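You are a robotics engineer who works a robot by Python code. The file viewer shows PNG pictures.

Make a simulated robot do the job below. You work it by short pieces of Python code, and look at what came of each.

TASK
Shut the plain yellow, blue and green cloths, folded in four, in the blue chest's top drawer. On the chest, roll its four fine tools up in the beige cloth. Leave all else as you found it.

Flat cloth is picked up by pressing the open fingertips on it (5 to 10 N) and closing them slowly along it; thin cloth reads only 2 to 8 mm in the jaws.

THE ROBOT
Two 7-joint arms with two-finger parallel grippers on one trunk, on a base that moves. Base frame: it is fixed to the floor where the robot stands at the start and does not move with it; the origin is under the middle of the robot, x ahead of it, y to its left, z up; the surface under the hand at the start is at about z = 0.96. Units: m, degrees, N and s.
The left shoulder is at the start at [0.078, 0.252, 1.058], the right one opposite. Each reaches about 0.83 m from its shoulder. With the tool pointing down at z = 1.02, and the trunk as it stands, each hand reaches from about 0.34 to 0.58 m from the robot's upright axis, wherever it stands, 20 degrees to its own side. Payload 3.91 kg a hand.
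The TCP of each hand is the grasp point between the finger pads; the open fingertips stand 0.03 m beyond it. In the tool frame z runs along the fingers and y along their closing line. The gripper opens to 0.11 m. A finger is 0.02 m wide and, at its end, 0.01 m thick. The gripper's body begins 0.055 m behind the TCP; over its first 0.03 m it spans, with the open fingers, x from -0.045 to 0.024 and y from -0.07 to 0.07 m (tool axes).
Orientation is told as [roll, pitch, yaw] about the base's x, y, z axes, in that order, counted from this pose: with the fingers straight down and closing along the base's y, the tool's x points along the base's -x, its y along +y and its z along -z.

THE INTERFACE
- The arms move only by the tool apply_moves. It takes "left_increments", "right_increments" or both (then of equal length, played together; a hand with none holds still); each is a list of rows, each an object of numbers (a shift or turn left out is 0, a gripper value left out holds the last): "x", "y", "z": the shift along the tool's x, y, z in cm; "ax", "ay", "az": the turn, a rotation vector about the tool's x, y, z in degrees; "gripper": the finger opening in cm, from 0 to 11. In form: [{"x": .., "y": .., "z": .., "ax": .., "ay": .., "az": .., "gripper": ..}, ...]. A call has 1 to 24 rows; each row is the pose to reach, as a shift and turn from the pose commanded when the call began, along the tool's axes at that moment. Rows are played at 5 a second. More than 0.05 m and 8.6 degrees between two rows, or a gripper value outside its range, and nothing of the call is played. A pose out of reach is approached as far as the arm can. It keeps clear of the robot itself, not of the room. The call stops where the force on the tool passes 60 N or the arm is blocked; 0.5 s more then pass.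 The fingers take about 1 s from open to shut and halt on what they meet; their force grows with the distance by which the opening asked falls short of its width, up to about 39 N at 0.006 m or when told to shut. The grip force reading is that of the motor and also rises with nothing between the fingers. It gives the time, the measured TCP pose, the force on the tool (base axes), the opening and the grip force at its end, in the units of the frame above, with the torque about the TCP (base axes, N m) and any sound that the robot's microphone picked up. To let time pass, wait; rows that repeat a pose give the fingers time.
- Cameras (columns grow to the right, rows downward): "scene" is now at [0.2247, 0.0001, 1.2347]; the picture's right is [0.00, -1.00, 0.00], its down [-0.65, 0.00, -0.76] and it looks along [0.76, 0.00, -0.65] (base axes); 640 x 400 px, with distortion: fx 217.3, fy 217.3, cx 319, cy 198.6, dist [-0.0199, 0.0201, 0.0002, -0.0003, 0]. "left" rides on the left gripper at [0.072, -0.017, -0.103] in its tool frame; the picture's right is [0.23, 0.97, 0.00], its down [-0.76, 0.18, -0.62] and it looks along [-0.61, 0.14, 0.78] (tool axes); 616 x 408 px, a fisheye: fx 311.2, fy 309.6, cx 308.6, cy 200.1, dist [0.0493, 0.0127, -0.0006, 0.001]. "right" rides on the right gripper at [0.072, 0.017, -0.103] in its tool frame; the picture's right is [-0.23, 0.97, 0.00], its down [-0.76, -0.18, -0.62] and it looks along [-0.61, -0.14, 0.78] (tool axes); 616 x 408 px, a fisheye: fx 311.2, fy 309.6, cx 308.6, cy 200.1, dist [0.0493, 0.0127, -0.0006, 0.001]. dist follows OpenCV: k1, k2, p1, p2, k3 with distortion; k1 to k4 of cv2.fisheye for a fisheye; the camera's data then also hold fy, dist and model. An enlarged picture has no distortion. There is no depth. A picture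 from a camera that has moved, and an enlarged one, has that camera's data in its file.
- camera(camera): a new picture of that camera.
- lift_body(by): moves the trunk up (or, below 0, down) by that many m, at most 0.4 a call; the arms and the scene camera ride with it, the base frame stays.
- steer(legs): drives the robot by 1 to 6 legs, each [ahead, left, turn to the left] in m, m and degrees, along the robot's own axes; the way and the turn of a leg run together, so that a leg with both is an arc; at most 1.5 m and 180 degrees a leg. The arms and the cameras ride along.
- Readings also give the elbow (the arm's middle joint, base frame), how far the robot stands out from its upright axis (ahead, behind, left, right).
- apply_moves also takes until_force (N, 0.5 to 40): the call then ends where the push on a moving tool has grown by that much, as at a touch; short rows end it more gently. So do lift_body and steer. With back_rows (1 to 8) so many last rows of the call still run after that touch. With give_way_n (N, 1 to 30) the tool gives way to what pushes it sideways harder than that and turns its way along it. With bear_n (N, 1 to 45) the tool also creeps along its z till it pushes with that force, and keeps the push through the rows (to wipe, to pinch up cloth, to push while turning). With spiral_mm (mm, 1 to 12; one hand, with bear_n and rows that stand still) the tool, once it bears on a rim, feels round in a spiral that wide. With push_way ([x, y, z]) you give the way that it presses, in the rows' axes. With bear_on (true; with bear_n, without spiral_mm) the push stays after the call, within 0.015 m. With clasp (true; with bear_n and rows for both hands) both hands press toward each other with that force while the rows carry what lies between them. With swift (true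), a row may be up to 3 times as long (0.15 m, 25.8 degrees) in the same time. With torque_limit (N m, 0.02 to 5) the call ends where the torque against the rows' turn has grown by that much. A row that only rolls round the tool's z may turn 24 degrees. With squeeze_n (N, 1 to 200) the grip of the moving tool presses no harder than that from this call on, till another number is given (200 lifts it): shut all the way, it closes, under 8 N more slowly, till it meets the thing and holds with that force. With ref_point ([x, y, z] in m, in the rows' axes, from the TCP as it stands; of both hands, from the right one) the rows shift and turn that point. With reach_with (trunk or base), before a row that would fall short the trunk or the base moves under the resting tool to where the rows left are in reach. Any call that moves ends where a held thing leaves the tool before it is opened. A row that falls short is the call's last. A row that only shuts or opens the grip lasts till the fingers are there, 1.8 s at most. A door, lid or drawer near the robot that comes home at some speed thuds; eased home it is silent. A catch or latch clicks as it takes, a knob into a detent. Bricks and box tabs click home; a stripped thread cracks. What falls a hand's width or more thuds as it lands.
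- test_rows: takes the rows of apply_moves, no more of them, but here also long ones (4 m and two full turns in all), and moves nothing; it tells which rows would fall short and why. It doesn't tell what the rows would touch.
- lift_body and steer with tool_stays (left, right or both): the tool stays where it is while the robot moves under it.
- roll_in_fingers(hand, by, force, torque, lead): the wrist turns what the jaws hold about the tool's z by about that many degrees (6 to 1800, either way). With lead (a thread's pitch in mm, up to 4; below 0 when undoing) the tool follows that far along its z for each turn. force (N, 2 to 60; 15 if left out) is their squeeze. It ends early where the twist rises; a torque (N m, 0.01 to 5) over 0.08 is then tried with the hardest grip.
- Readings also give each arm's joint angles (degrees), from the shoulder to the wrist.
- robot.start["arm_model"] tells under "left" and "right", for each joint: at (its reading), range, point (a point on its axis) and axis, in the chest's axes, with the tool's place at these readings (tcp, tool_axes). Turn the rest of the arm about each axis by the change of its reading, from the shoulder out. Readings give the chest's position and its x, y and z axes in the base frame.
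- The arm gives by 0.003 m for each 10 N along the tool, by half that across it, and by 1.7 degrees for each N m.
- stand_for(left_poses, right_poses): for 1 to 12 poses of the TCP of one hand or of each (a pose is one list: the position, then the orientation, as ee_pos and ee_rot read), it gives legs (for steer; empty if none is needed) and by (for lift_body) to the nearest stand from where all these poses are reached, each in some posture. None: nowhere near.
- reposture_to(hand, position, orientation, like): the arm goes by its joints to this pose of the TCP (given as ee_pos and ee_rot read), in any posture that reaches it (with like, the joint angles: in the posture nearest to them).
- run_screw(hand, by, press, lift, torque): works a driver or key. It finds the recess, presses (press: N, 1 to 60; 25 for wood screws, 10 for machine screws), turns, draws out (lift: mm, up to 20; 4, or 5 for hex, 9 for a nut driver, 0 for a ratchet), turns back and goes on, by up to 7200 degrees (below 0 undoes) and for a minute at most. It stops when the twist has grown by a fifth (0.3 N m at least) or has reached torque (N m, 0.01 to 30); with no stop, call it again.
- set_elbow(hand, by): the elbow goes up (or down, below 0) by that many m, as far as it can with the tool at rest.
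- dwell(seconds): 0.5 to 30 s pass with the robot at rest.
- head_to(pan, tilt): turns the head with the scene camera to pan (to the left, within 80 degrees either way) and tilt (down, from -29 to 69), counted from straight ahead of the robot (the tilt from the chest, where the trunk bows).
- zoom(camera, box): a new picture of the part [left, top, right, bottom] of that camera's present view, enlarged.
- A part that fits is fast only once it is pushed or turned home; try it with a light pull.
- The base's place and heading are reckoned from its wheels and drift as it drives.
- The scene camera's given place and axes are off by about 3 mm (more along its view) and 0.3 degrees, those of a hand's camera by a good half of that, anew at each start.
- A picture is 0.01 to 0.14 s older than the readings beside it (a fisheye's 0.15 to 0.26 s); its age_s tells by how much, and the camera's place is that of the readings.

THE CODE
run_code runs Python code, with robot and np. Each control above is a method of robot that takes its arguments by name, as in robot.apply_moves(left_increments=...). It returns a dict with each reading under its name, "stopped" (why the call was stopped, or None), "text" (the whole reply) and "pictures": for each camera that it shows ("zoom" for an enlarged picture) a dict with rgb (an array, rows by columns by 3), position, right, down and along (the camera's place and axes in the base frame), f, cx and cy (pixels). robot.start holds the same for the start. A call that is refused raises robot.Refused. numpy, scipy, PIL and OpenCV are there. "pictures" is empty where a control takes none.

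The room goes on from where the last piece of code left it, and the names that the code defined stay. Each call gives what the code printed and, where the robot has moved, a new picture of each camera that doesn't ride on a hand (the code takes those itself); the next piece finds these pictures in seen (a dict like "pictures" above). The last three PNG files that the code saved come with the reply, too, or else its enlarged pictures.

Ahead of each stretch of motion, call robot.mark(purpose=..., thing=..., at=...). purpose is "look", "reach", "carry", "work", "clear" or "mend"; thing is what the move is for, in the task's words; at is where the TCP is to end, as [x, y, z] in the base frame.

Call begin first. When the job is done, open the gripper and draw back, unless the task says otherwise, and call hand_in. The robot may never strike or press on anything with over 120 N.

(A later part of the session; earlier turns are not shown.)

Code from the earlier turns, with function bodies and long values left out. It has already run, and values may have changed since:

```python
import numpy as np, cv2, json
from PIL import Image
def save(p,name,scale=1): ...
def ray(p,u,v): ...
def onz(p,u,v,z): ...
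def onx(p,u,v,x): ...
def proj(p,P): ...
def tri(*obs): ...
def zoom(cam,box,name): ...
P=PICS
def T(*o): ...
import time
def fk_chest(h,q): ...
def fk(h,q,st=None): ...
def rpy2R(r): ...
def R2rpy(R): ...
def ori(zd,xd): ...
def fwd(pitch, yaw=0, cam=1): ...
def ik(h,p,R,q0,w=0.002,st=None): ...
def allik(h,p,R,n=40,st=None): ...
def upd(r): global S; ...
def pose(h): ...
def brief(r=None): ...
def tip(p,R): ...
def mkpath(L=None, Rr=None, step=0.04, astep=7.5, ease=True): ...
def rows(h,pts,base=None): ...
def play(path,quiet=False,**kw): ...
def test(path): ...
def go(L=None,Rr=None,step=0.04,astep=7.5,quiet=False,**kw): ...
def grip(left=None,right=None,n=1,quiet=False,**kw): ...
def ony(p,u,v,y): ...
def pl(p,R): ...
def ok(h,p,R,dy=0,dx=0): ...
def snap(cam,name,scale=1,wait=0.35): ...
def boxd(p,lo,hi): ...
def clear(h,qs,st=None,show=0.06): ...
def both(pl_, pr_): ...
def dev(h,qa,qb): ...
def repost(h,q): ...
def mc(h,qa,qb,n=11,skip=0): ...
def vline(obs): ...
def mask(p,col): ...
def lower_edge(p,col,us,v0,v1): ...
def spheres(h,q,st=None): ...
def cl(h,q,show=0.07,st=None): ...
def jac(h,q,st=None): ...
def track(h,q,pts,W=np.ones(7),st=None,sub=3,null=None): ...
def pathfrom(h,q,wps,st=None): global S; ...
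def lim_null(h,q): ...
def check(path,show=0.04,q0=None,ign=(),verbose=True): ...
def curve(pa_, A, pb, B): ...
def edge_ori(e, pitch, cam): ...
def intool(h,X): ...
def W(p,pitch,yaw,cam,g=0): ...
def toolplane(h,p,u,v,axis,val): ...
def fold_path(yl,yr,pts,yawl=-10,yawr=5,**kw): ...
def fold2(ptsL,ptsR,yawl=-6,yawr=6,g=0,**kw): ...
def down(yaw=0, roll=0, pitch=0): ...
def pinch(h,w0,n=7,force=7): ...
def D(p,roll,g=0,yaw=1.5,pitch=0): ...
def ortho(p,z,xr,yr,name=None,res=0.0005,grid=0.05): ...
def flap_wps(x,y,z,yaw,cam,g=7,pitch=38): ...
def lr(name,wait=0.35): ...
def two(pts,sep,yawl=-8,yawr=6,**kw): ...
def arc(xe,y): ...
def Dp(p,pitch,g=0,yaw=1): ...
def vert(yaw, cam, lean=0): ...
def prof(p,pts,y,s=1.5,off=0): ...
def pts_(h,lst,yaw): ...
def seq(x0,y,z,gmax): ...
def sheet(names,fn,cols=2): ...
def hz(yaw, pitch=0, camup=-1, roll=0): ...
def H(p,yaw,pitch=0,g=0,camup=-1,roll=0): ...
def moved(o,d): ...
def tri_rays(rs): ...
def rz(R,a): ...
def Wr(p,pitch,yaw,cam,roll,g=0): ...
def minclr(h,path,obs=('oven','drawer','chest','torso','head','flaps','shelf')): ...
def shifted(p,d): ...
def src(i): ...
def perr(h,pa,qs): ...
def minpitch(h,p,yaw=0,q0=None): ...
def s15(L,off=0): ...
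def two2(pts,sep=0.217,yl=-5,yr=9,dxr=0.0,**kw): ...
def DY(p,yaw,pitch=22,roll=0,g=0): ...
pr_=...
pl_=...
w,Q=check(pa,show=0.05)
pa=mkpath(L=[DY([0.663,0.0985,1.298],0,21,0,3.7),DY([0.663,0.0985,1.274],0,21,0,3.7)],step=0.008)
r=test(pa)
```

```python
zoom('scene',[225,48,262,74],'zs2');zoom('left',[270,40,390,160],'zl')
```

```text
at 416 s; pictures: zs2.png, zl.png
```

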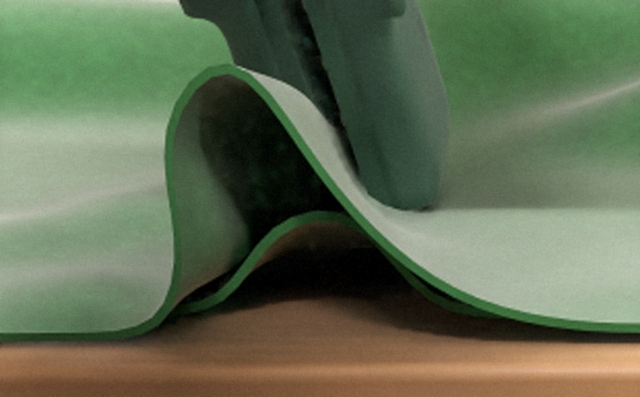

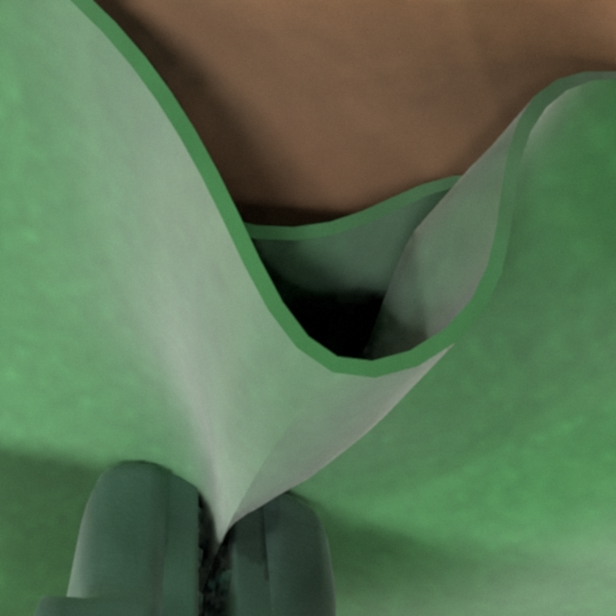

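```python
pa=mkpath(L=[DY([0.661,0.098,1.312],0,22,0,0)],step=0.012);r=test(pa)
assert 'every row' in r['text']
play(pa)
snap('left','l1',2,wait=0.4);zoom('scene',[180,25,315,85],'zs');zoom('scene',[218,40,268,74],'zs2')
```

```text
4 rows: every row is in reach
t 417.1 stopped: None base [0.0012, -0.0698, -0.0] chest [-0.0129, -0.0712, 1.2595] out [0.67, 0.28, 0.33, 0.42]
  L [0.6509 0.0985 1.3355] tip [0.662  0.0985 1.3076] z [ 0.37  0.   -0.93] x [-0.93  0.   -0.37] w 0.0019 gf 39.3 F [0.2, -0.9, 0.2]
     q [119.6, 6.7, -80.2, 30.0, 81.5, -94.8, 22.9] elb [0.3149, 0.19, 1.384]
  R [ 0.6163 -0.2438  1.5012] tip [ 0.6445 -0.2451  1.491 ] z [ 0.94 -0.04 -0.34] x [-0.05 -1.    0.  ] w 0.0397 gf 0.2 F [1.0, -1.6, -1.8]
     q [110.1, 19.3, -49.0, 77.3, 33.7, -89.1, -50.6] elb [0.317, -0.412, 1.3431]
  ! left joints allow a turn about the tool's z of: [190.0, -150.0]
  ! stops so far: 1
at 417 s; pictures: scene, l1.png, zs.png, zs2.png
```

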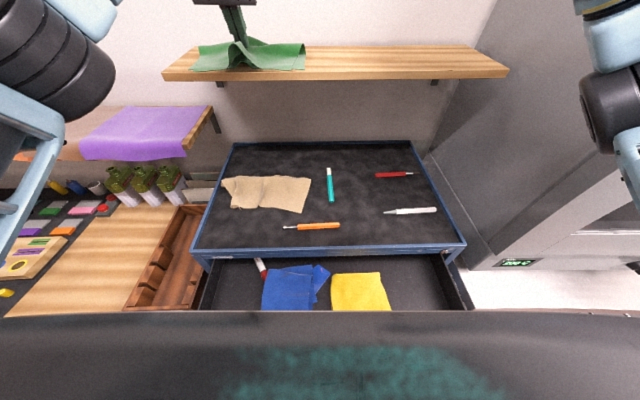

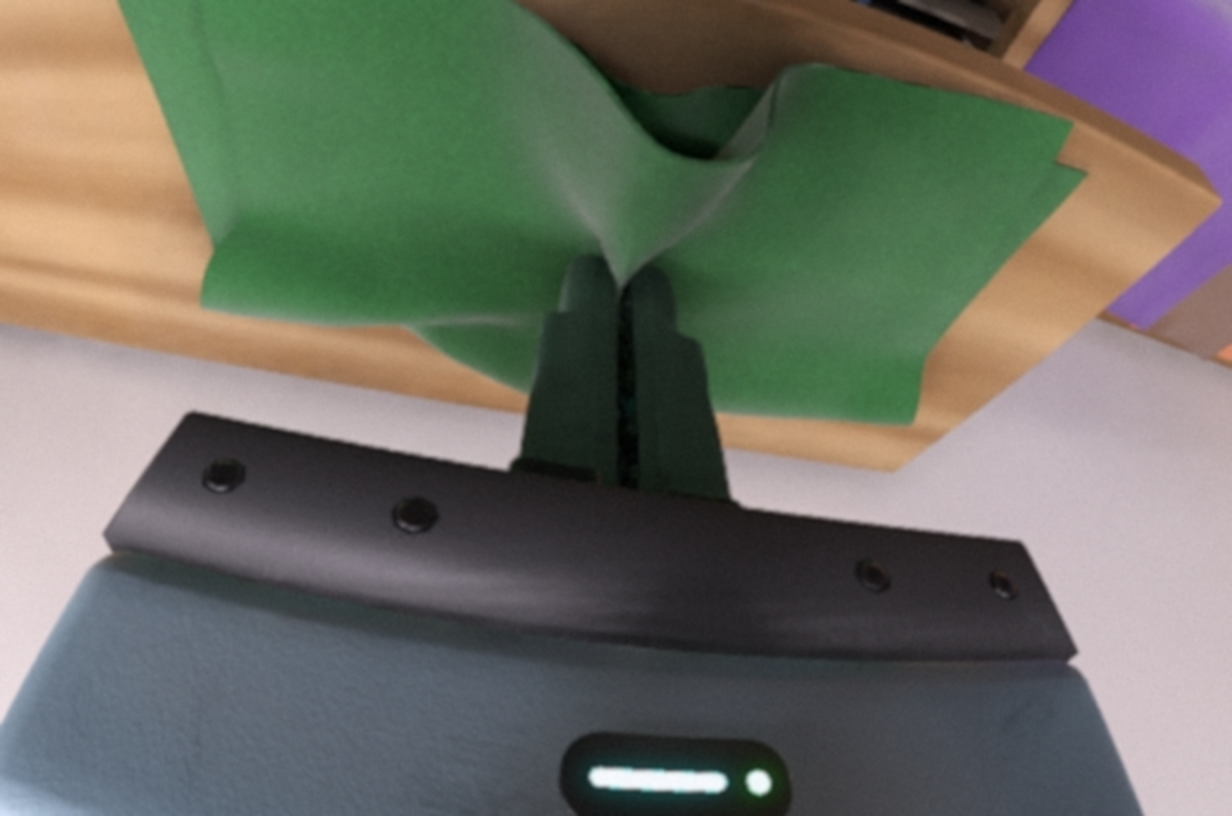

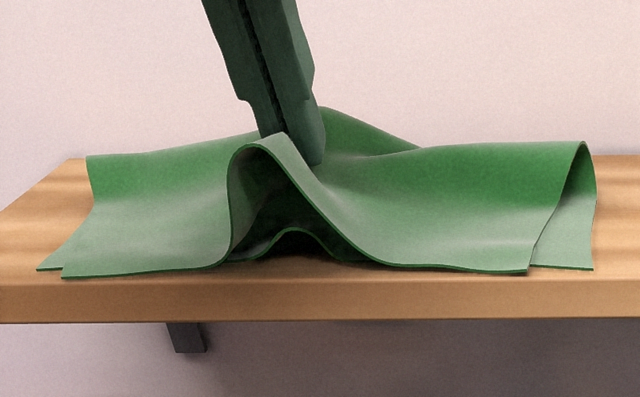

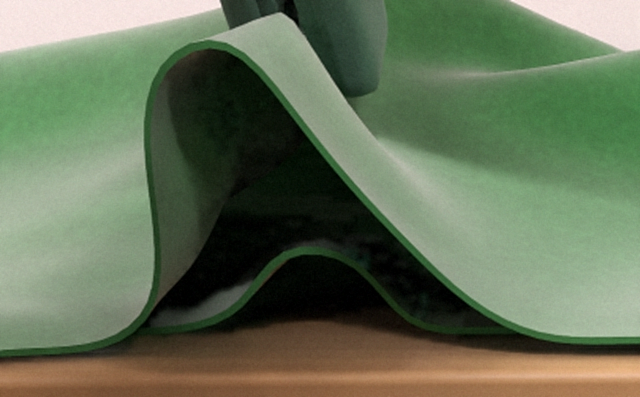

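```python
zoom('left',[285,15,405,105],'zl')
print('top crest front',T(('zs2',205,45,1),('l1',700,160,2)))
eL=[(618,88),(640,93),(665,96),(690,93),(715,88),(740,86),(757,89)]
eS=[(150,332),(200,328),(235,310),(270,272),(295,254),(320,250),(345,257),(375,285),(410,320),(450,331),(510,333)]
print(curve(P['l1'],[((u+.5)/2-.5,(v+.5)/2-.5) for u,v in eL],P['zs2'],eS).round(4))
print([onz(P['zs2'],u,v,1.2795).round(3) for u,v in [(200,328),(450,331)]])
```

```text
top crest front (array([0.6016, 0.0986, 1.3269]), [0.0011, 0.0011])
[[0.6129 0.0866 1.2929 0.    ]
 [0.6125 0.091  1.2936 0.    ]
 [0.6128 0.0961 1.292  0.0001]
 [0.6124 0.1012 1.2889 0.0001]
 [0.612  0.1066 1.2848 0.0001]
 [0.6112 0.1123 1.2824 0.0001]
 [0.6112 0.1162 1.2814 0.    ]]
[array([0.618, 0.117, 1.28 ]), array([0.616, 0.07 , 1.28 ])]
at 417 s; pictures: zl.png
```

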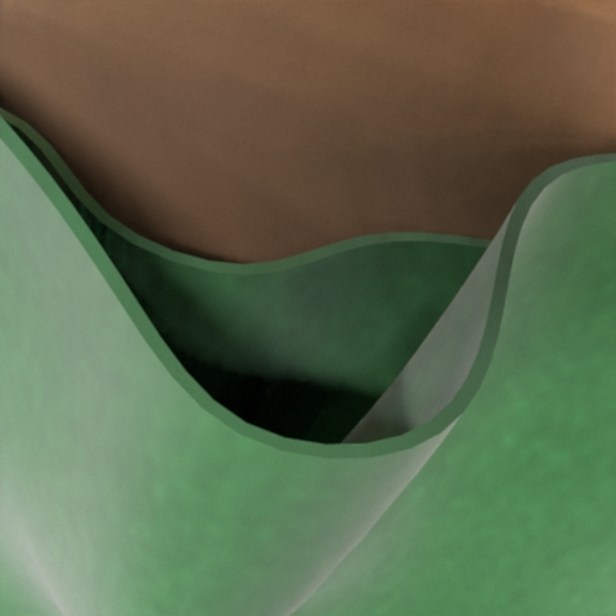

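```python
robot.mark(purpose='mend',thing='the green cloth',at=DY([0.652,0.095,1.338],0,23)[0].tolist())
pa=mkpath(L=[DY([0.652,0.095,1.338],0,23,0,0)],step=0.012);r=test(pa)
assert 'every row' in r['text']
play(pa)
snap('left','l1',2,wait=0.4);zoom('scene',[180,20,315,85],'zs');zoom('scene',[218,40,268,74],'zs2')
```

```text
4 rows: every row is in reach
t 418.3 stopped: None base [0.0012, -0.0698, -0.0] chest [-0.013, -0.0711, 1.2595] out [0.66, 0.28, 0.33, 0.42]
  L [0.6405 0.0951 1.366 ] tip [0.6522 0.0951 1.3384] z [ 0.39  0.   -0.92] x [-0.92  0.   -0.39] w 0.0019 gf 39.1 F [0.1, -0.9, 0.2]
     q [122.2, 6.5, -79.1, 30.3, 81.1, -96.5, 23.5] elb [0.309, 0.189, 1.3991]
  R [ 0.6162 -0.2437  1.501 ] tip [ 0.6444 -0.245   1.4908] z [ 0.94 -0.04 -0.34] x [-0.05 -1.    0.  ] w 0.0397 gf 0.0 F [1.0, -1.6, -2.0]
     q [110.1, 19.3, -49.0, 77.3, 33.7, -89.1, -50.6] elb [0.317, -0.412, 1.3431]
  ! left joints allow a turn about the tool's z of: [190.0, -150.0]
  ! stops so far: 1
at 419 s; pictures: scene, l1.png, zs.png, zs2.png
```

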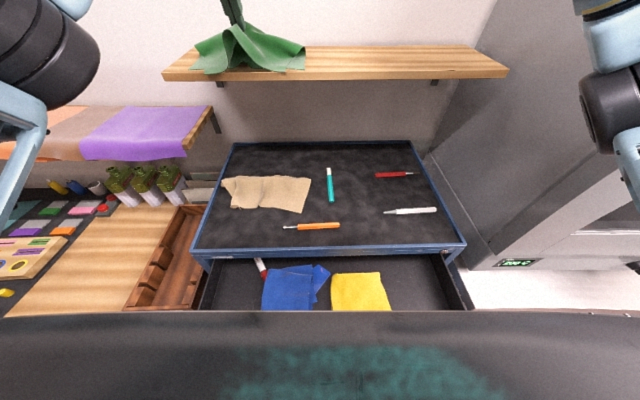

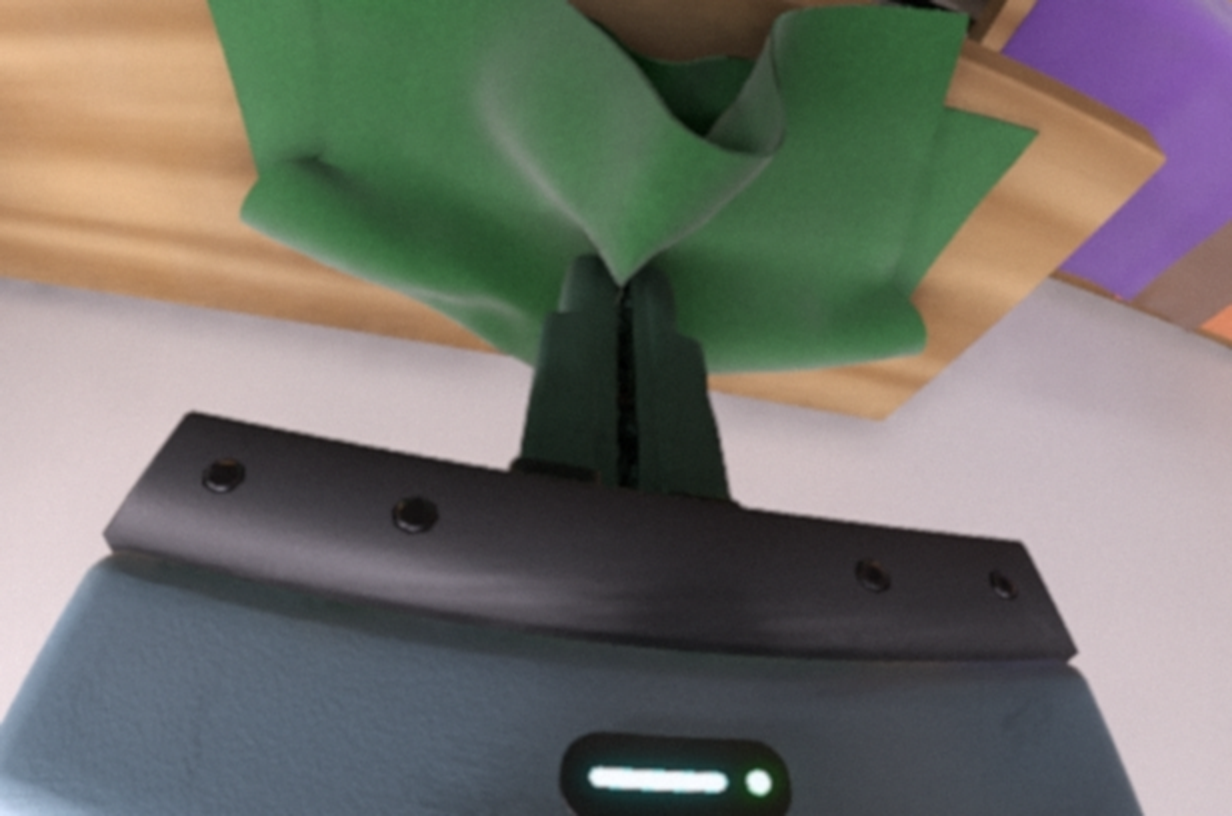

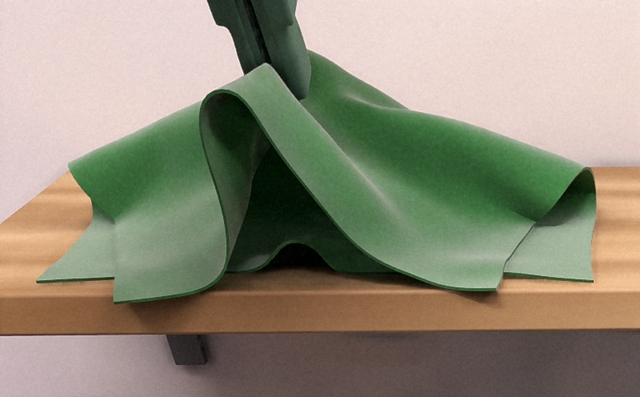

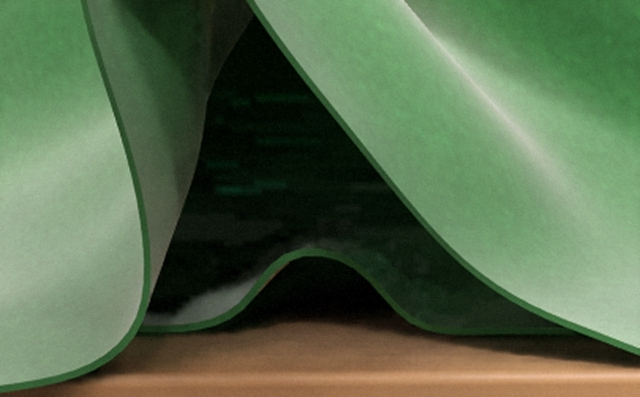

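```python
pl_=mkpath(L=[DY([0.647,0.094,1.352],0,23,0,0)],step=0.012)
pr_=mkpath(Rr=[W([0.585,-0.10,1.38],-17,4,-1,2.5),W([0.55,0.02,1.315],-15,8,-1,1.8),W([0.565,0.083,1.303],-15,8,-1,1.8)],step=[0.04,0.035,0.025])
pa=both(pl_,pr_);w,Q=check(pa,show=0.06);r=test(pa)
fut=mkpath(Rr=[W([0.585,-0.10,1.38],-17,4,-1,2.5),W([0.565,0.083,1.303],-15,8,-1,1.8),W([0.632,0.091,1.297],-15,8,-1,1.8),W([0.61,0.093,1.345],15,8,-1,0)],step=0.03)
check(fut,q0={'left':Q['left']},show=0.06);r2=test(fut)
```

```text
left 13 rows; end q [124.   6. -79.  28.  81. -98.  23.] elbow [0.306 0.184 1.406] err 0.0 min|j6| 97.0 max j4 30.0 {}
right 13 rows; end q [ 96. -10. -69.  82.  11. -89. -22.] elbow [ 0.329 -0.235  1.254] err 0.0 min|j6| 89.0 max j4 100.0 {'oven': (0.042, 'upper', 0)}
  hands (0.032, 'cam', 'body', 12)
13 rows: every row is in reach
right 21 rows; end q [ 95. -10. -81.  72. -19. -73.  -5.] elbow [ 0.329 -0.234  1.245] err 0.0 min|j6| 71.0 max j4 99.0 {'oven': (0.04, 'upper', 1), 'shelf': (0.039, 'body', 18), 'flaps': (0.039, 'body', 18)}
  hands (0.02, 'fing', 'fing', 19)
21 rows: every row is in reach
at 419 s; pictures: scene
```

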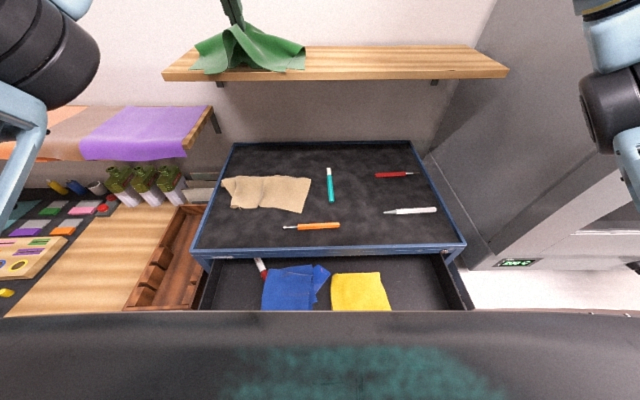

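```python
robot.mark(purpose='mend',thing="the green cloth's lower layer",at=W([0.632,0.091,1.297],-15,8,-1)[0].tolist())
play(pa)
lr('h1',wait=0.4);zoom('right',[200,40,420,230],'zr');zoom('left',[230,0,430,100],'zl')
```

```text
t 421.5 stopped: None base [0.0012, -0.0698, -0.0] chest [-0.0139, -0.0708, 1.2598] out [0.65, 0.28, 0.33, 0.32]
  L [0.6352 0.0946 1.3789] tip [0.6469 0.0946 1.3513] z [ 0.39  0.   -0.92] x [-0.92 -0.   -0.39] w 0.0019 gf 38.7 F [0.2, -1.1, 0.5]
     q [123.4, 5.6, -78.7, 28.5, 81.0, -97.6, 22.6] elb [0.3049, 0.1842, 1.406]
  R [0.5362 0.0792 1.3105] tip [0.5649 0.0832 1.3027] z [ 0.96  0.13 -0.26] x [ 0.14 -0.99 -0.  ] w 0.0177 gf 0.0 F [0.6, -1.8, -2.3]
     q [95.1, -10.5, -68.8, 81.9, 10.4, -88.8, -21.9] elb [0.3279, -0.2352, 1.252]
  ! left joints allow a turn about the tool's z of: [190.0, -150.0]
  ! right joints allow a turn about the tool's z of: [60.0, -180.0]
  ! stops so far: 1
at 421 s; pictures: scene, lrh1.png, zr.png, zl.png
```

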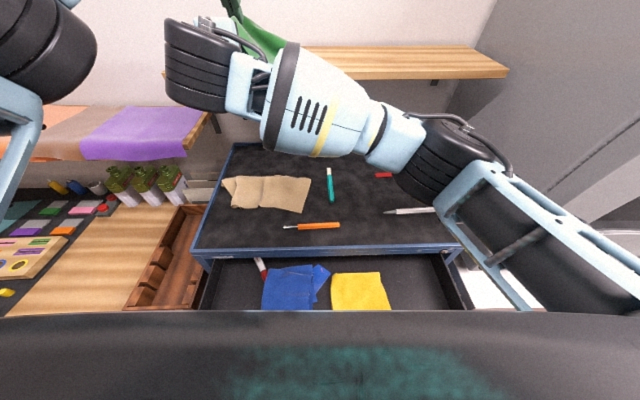

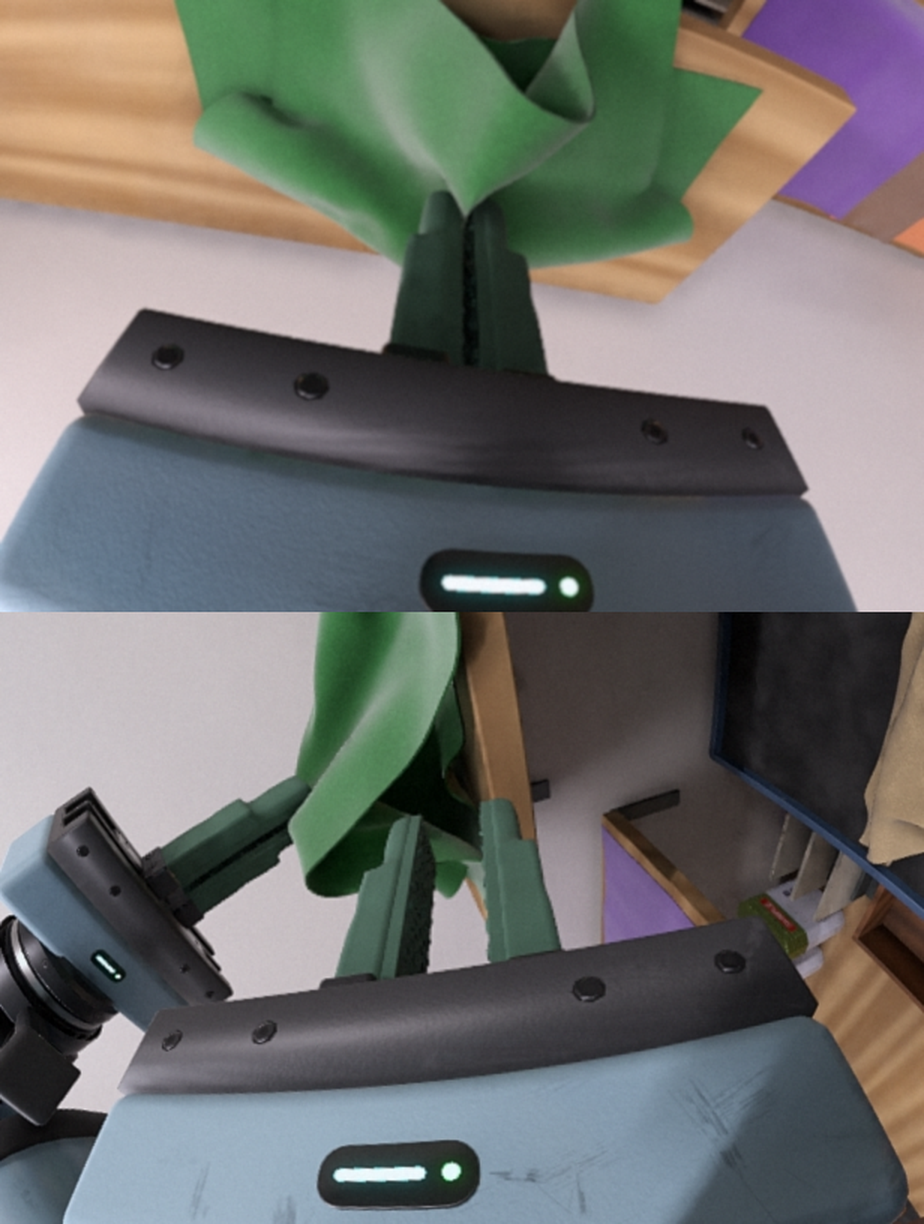

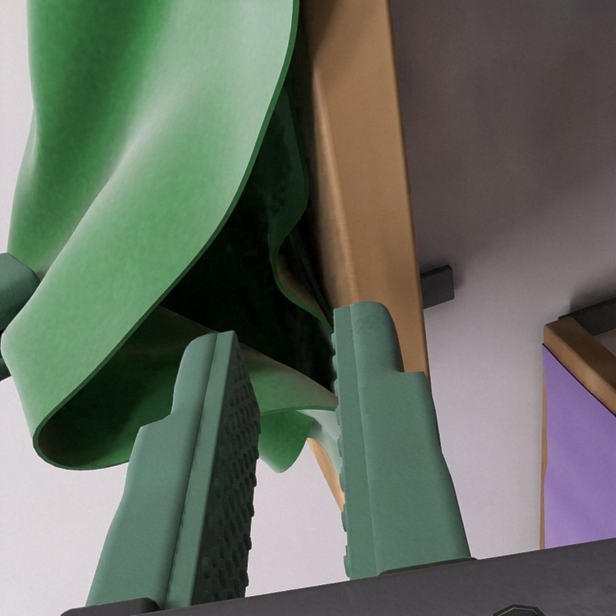

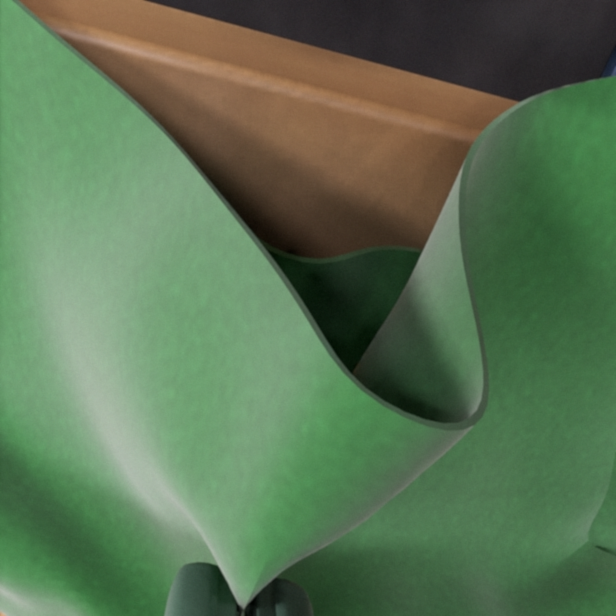

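```python
zoom('right',[270,70,360,160],'zr2')
print('apex',T(('zr',272,262,1),('zl',312,260,1)))
for x in (0.612,0.618,0.624): print(x,[onx(P['zr'],u,v,x).round(4) for u,v in [(308,195),(285,230),(272,262),(285,292),(325,325)]])
for x in (0.598,0.604): print('shelf edge',[onx(P['zr'],u,v,x).round(4) for u,v in [(313,70),(335,170),(357,290)]])
print('finger',toolplane('right',P['zr'],334,308,0,0.01),toolplane('right',P['zr'],380,305,0,0.01),toolplane('right',P['zr'],403,372,0,0.01),toolplane('right',P['zr'],426,374,0,0.01),toolplane('right',P['zr'],440,450,0,0.01),toolplane('right',P['zr'],470,555,0,0.01))
```

```text
apex (array([0.613 , 0.0916, 1.2956]), [0.0046, 0.0046])
0.612 [array([0.612 , 0.0727, 1.2849]), array([0.612 , 0.0791, 1.292 ]), array([0.612 , 0.0858, 1.2968]), array([0.612 , 0.0947, 1.2955]), array([0.612 , 0.1077, 1.2873])]
0.618 [array([0.618 , 0.0755, 1.2837]), array([0.618 , 0.0821, 1.291 ]), array([0.618 , 0.0891, 1.296 ]), array([0.618 , 0.0983, 1.2946]), array([0.618 , 0.1118, 1.2861])]
0.624 [array([0.624 , 0.0784, 1.2824]), array([0.624 , 0.0852, 1.29  ]), array([0.624 , 0.0924, 1.2951]), array([0.624 , 0.1019, 1.2937]), array([0.624 , 0.1158, 1.2849])]
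shelf edge [array([0.598 , 0.043 , 1.2822]), array([0.598 , 0.0628, 1.2812]), array([0.598 , 0.0919, 1.2808])]
shelf edge [array([0.604 , 0.0449, 1.2807]), array([0.604 , 0.0655, 1.2797]), array([0.604 , 0.0957, 1.2793])]
finger [0.01   0.0087 0.0313] [0.01   0.0172 0.0284] [0.01   0.0188 0.0032] [0.01   0.0222 0.0012] [ 0.01    0.0216 -0.0189] [ 0.01    0.0222 -0.0396]
at 421 s; pictures: zr2.png
```

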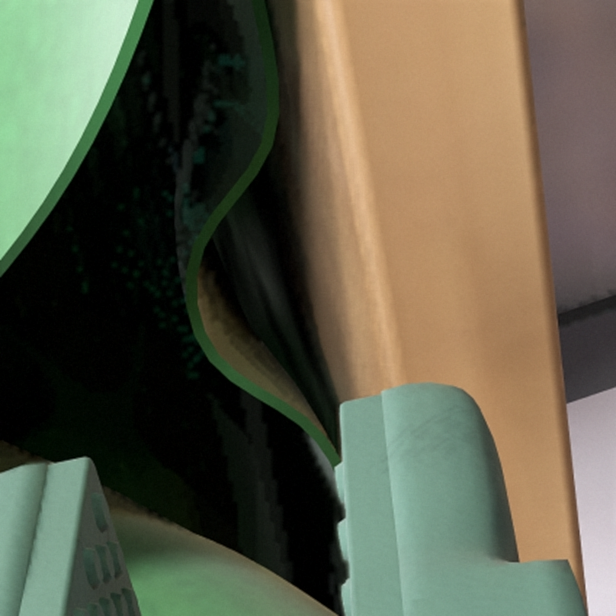

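```python
go(Rr=[W([0.612,0.0905,1.304],-14,6,-1,1.8)],step=0.016,quiet=True)
go(Rr=[W([0.613,0.0905,1.293],-14,6,-1,1.8)],step=0.003,until_force=1.5)
p0,R_=pose('right');zt=(p0+0.03*R_[:,2])[2];print(zt)
zoom('right',[270,70,380,180],'zr2')
```

```text
ENDED EARLY stopped in row 4 (right hand): the force on the tool changed by as much as was asked; the commanded pose now lies on the row's line, as far along as the tool got 0.0066566640836468564
t 423.9 stopped: stopped in row 4 (right hand): the force on the tool changed by as much as was asked; the commanded pose now lies on the row's line, as far along as the tool got base [0.0012, -0.0698, -0.0] chest [-0.0138, -0.0709, 1.2598] out [0.65, 0.28, 0.33, 0.32]
  L [0.6353 0.0944 1.3785] tip [0.647  0.0944 1.3509] z [ 0.39  0.   -0.92] x [-0.92 -0.   -0.39] w 0.0019 gf 38.3 F [0.1, -1.1, 0.4]
     q [123.3, 5.6, -78.7, 28.5, 81.0, -97.6, 22.6] elb [0.3049, 0.1842, 1.406]
  R [0.5838 0.0871 1.3069] tip [0.6128 0.09   1.2997] z [ 0.97  0.1  -0.24] x [ 0.1  -0.99  0.  ] w 0.0177 gf 0.1 F [1.0, -1.5, -1.0]
     q [96.0, -14.1, -69.2, 68.3, 8.3, -80.4, -22.4] elb [0.322, -0.215, 1.2571]
  ! right joints allow a turn about the tool's z of: [40.0, -170.0]
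  ! stops so far: 1
  ! stopped in row 4 (right hand): the force on the tool changed by as much as was asked; the commanded pose now lies on the row's line, as far along as the tool got
1.2997440071718567
at 424 s; pictures: scene, zr2.png
```

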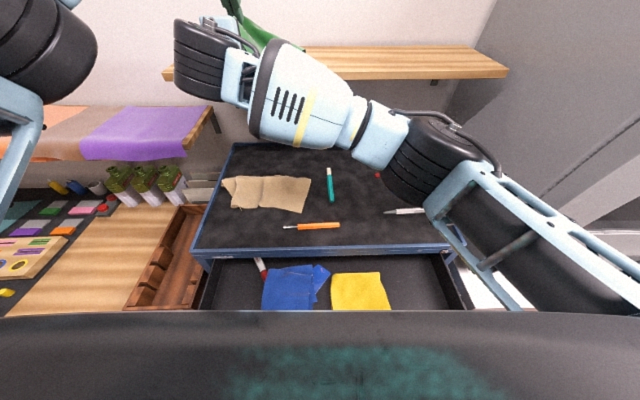

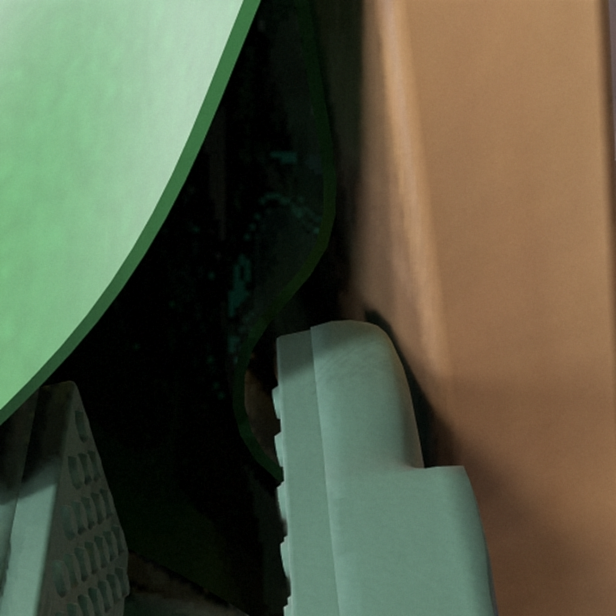

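```python
go(Rr=[W([0.636,0.0935,zt+0.0003],-10,6,-1,1.8)],step=0.006,astep=3)
time.sleep(0.3)
z_=zoom('right',[250,70,380,200],'zr2')
im=(np.clip(z_['rgb']/255.,0,1)**0.5*255).astype(np.uint8);Image.fromarray(im).save('zr2.png')
zoom('left',[230,0,430,100],'zl')
```

```text
t 425.2 stopped: None base [0.0012, -0.0698, -0.0] chest [-0.0137, -0.0709, 1.2598] out [0.65, 0.28, 0.33, 0.32]
  L [0.6353 0.0944 1.3788] tip [0.647  0.0944 1.3512] z [ 0.39  0.   -0.92] x [-0.92 -0.   -0.39] w 0.0019 gf 39.0 F [0.1, -1.2, 0.6]
     q [123.4, 5.6, -78.7, 28.5, 81.0, -97.6, 22.7] elb [0.3049, 0.1842, 1.406]
  R [0.6064 0.0904 1.3052] tip [0.6357 0.0936 1.2998] z [ 0.98  0.11 -0.18] x [ 0.11 -0.99 -0.  ] w 0.0177 gf 0.1 F [0.7, -1.2, -2.3]
     q [95.8, -14.9, -70.4, 63.1, 5.2, -74.1, -21.1] elb [0.321, -0.21, 1.256]
  ! right joints allow a turn about the tool's z of: [40.0, -150.0]
  ! stops so far: 1
at 425 s; pictures: scene, zr2.png, zl.png
```

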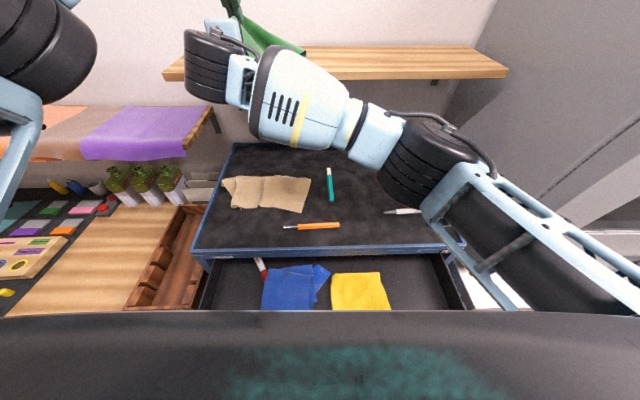

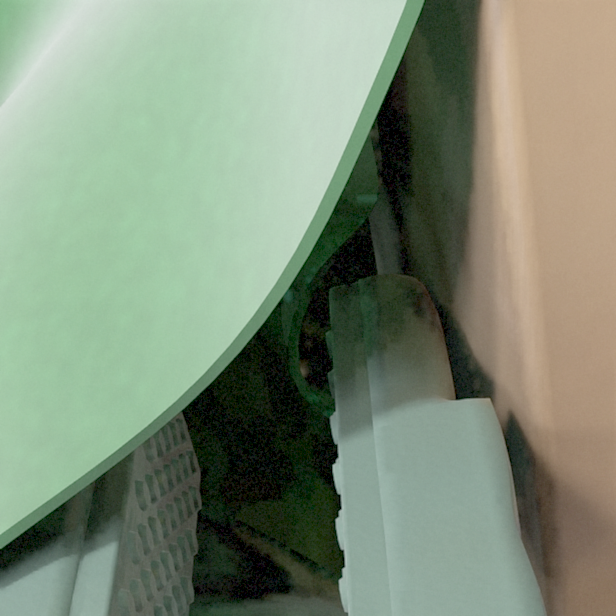

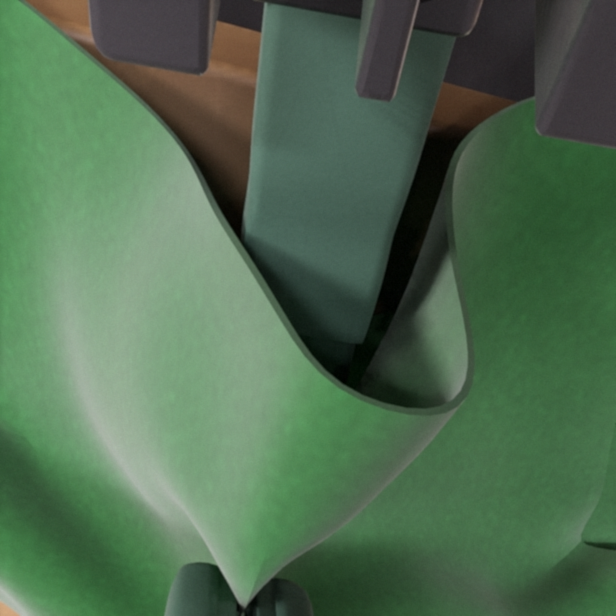

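```python
for zz in (0.024,0.03,0.034): print(zz,[toolplane('right',P['zr2'],u,v,2,zz)[:2] for u,v in [(376,205),(345,240),(312,288),(293,350),(303,390),(328,410)]])
snap('left','l1',2,wait=0);snap('right','r1',2,wait=0)
z_=zoom('right',[290,110,340,170],'zr3')
im=(np.clip(z_['rgb']/255.*2,0,1)**0.6*255).astype(np.uint8);Image.fromarray(cv2.GaussianBlur(im,(7,7),0)).save('zr3.png')
```

```text
0.024 [array([0.0205, 0.0149]), array([0.0177, 0.0113]), array([0.0135, 0.0071]), array([0.0073, 0.0037]), array([0.0025, 0.0037]), array([-0.0005,  0.0058])]
0.03 [array([0.0181, 0.0148]), array([0.0151, 0.011 ]), array([0.0108, 0.0066]), array([0.0042, 0.0031]), array([-0.0008,  0.0031]), array([-0.0039,  0.0053])]
0.034 [array([0.0164, 0.0147]), array([0.0134, 0.0109]), array([0.0089, 0.0063]), array([0.0022, 0.0027]), array([-0.003 ,  0.0027]), array([-0.0062,  0.0049])]
at 425 s; pictures: l1.png, r1.png, zr3.png
```

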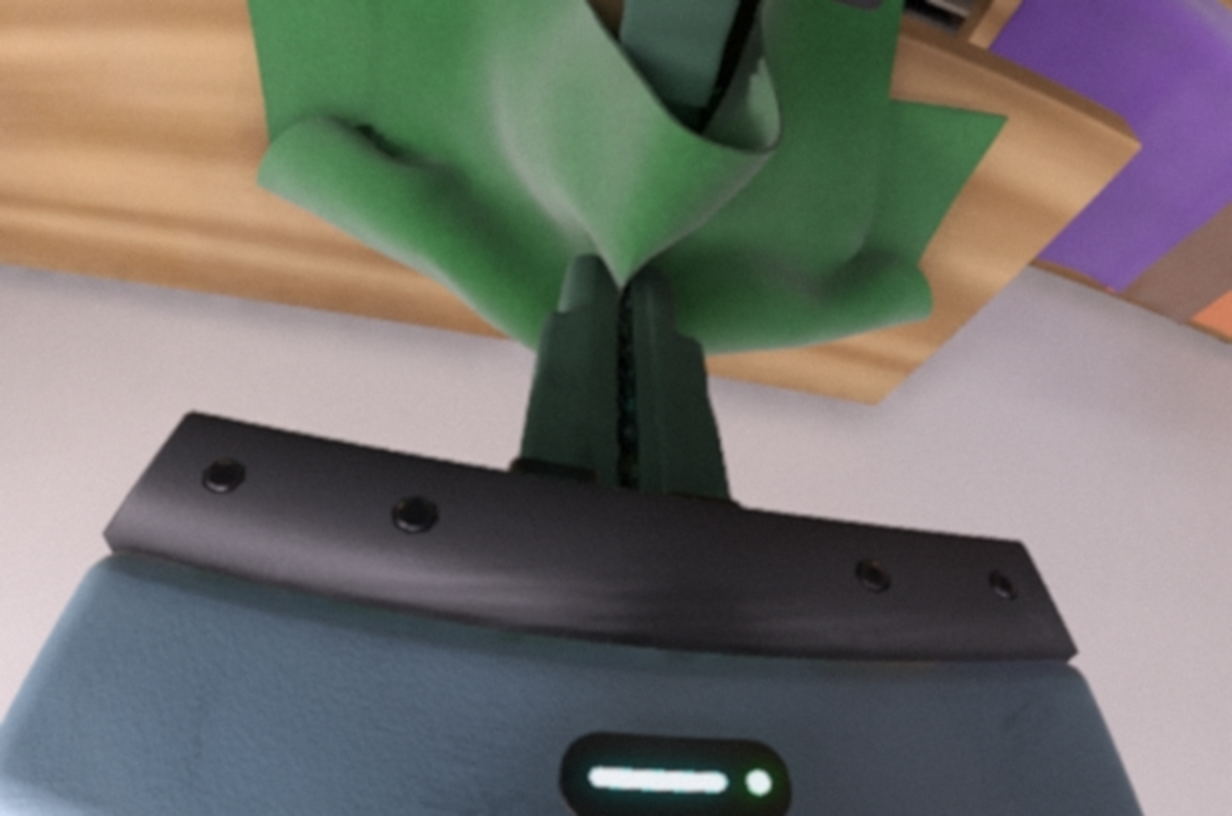

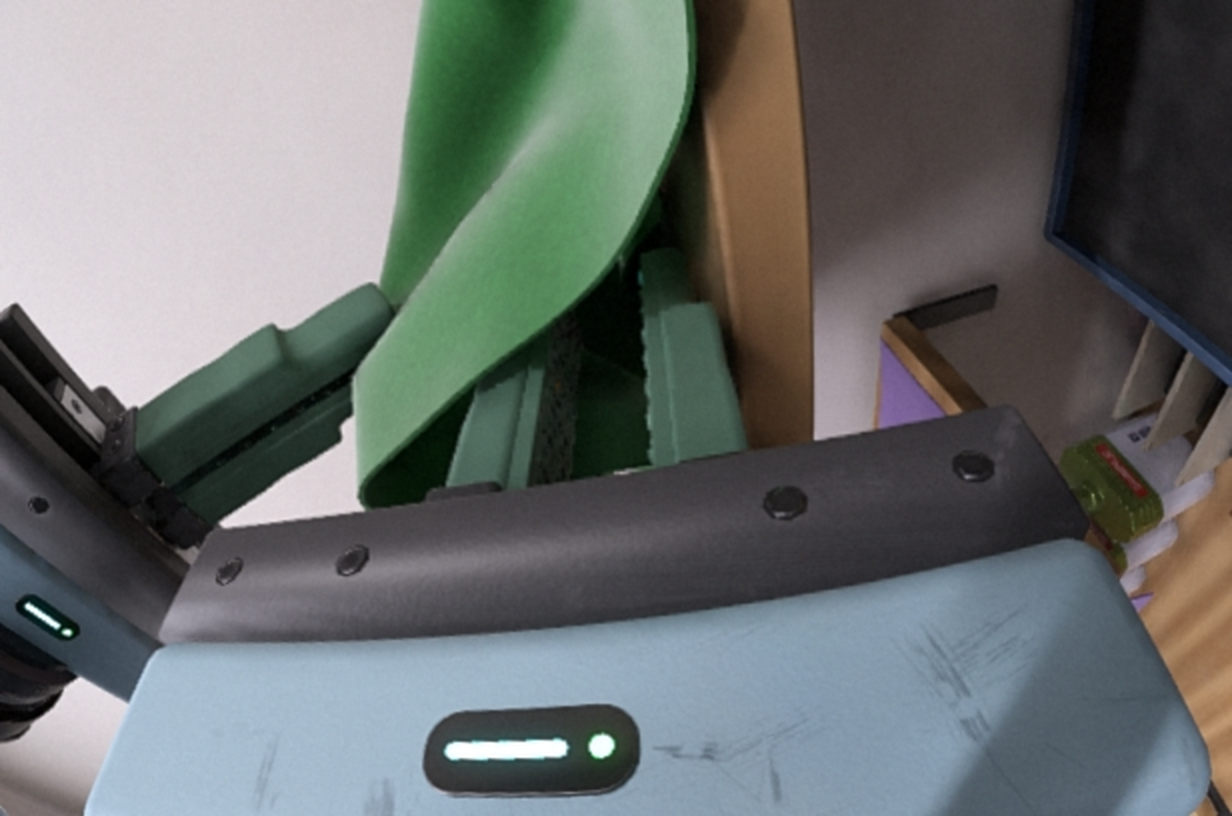

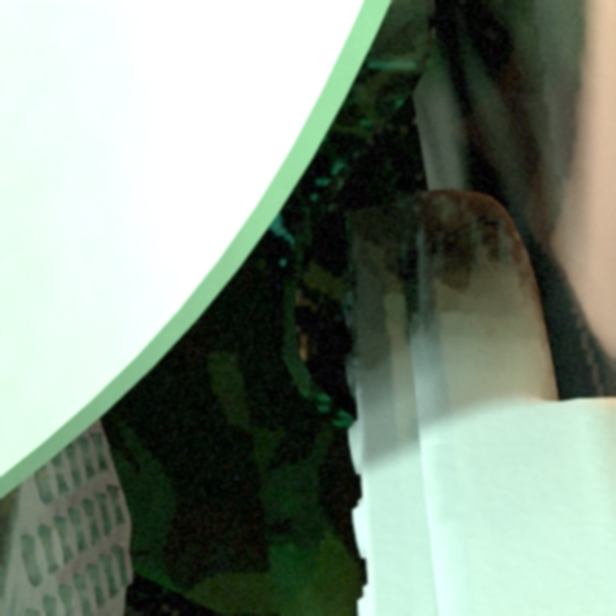

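```python
pl_=mkpath(L=[DY([0.644,0.094,1.338],0,23,0,0)],step=0.005)
pr_=mkpath(Rr=[W([0.630,0.092,1.308],-10,6,-1,0.6),W([0.645,0.093,1.313],-10,6,-1,0),W([0.664,0.094,1.308],-10,6,-1,0)],step=0.008)
pa=both(pl_,pr_);w,Q=check(pa,show=0.06);r=test(pa)
p,R=pa['right'][-1][:2];pL,RL=pa['left'][-1][:2]
def boxpts(p,R,xr,yr,zr): return np.array([p+R@[x,y,z] for x in np.linspace(*xr,5) for y in np.linspace(*yr,7) for z in np.linspace(*zr,5)])
def gap(pl,Rl,pr,Rr_):
    from scipy.spatial import cKDTree
    A=np.vstack([boxpts(pl,Rl,(-0.045,0.024),(-0.07,0.07),(-0.115,-0.055)),boxpts(pl,Rl,(0.05,0.097),(-0.04,0.006),(-0.135,-0.095))])
    B=np.vstack([boxpts(pr,Rr_,(-0.045,0.024),(-0.07,0.07),(-0.115,-0.055)),boxpts(pr,Rr_,(0.05,0.097),(-0.006,0.04),(-0.135,-0.095))])
    return round(float(cKDTree(A).query(B)[0].min()),4)
print([gap(a[0],a[1],b[0],b[1]) for a,b in zip(pa['left'],pa['right'])], gap(*pose('left'),*pose('right')))
```

```text
left 7 rows; end q [122.   9. -79.  37.  81. -97.  27.] elbow [0.309 0.206 1.397] err 0.0 min|j6| 97.0 max j4 37.0 {}
right 7 rows; end q [ 98. -17. -71.  53.   7. -67. -21.] elbow [ 0.315 -0.196  1.27 ] err 0.0 min|j6| 67.0 max j4 64.0 {'shelf': (0.012, 'body', 6), 'flaps': (0.012, 'body', 6)}
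  hands (0.01, 'fing', 'fing', 4)
7 rows: every row is in reach
[0.029, 0.0231, 0.017, 0.0155, 0.0159, 0.0146, 0.0156] 0.0336
at 425 s; pictures: scene
```

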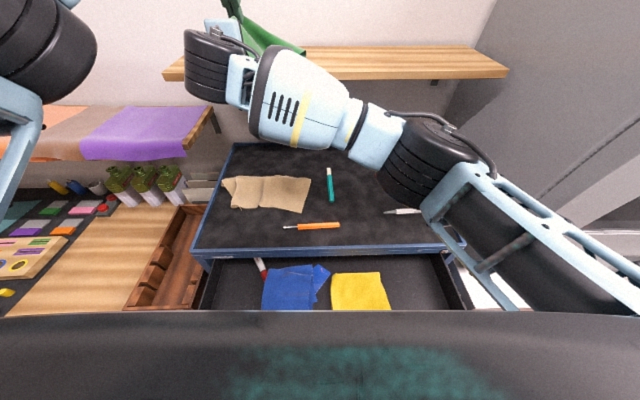

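```python
pl_=mkpath(L=[DY([0.645,0.094,1.344],0,23,0,0)],step=0.005)
pa=both(pl_,pr_)
play(pa,quiet=True)
go(Rr=[W([0.664,0.094,1.286],-10,6,-1,0)],step=0.004,until_force=3)
time.sleep(0.3)
z_=zoom('right',[230,60,400,230],'zr2')
im=(np.clip(z_['rgb']/255.,0,1)**0.5*255).astype(np.uint8);Image.fromarray(im).save('zr2.png')
snap('left','l1',2,wait=0)
```

```text
ENDED EARLY stopped in row 6 (right hand): the force on the tool changed by as much as was asked; the commanded pose now lies on the row's line, as far along as the tool got 0.007893563688034781
t 428.8 stopped: stopped in row 6 (right hand): the force on the tool changed by as much as was asked; the commanded pose now lies on the row's line, as far along as the tool got base [0.0012, -0.0698, -0.0] chest [-0.0139, -0.071, 1.2598] out [0.66, 0.28, 0.34, 0.32]
  L [0.633  0.094  1.3714] tip [0.6447 0.094  1.3438] z [ 0.39  0.   -0.92] x [-0.92 -0.   -0.39] w 0.0019 gf 39.4 F [0.1, -1.0, 0.5]
     q [122.3, 7.9, -78.4, 33.7, 80.9, -97.7, 25.3] elb [0.3079, 0.198, 1.3999]
  R [0.6344 0.0909 1.2991] tip [0.6638 0.094  1.2939] z [ 0.98  0.1  -0.17] x [ 0.1  -0.99 -0.  ] w 0.0015 gf 0.0 F [1.4, -1.5, -0.6]
     q [96.0, -17.3, -70.0, 54.2, 3.9, -67.6, -21.3] elb [0.3158, -0.1971, 1.2568]
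  ! right joints allow a turn about the tool's z of: [10.0, -120.0]
  ! stops so far: 1
  ! stopped in row 6 (right hand): the force on the tool changed by as much as was asked; the commanded pose now lies on the row's line, as far along as the tool got
at 429 s; pictures: scene, zr2.png, l1.png
```

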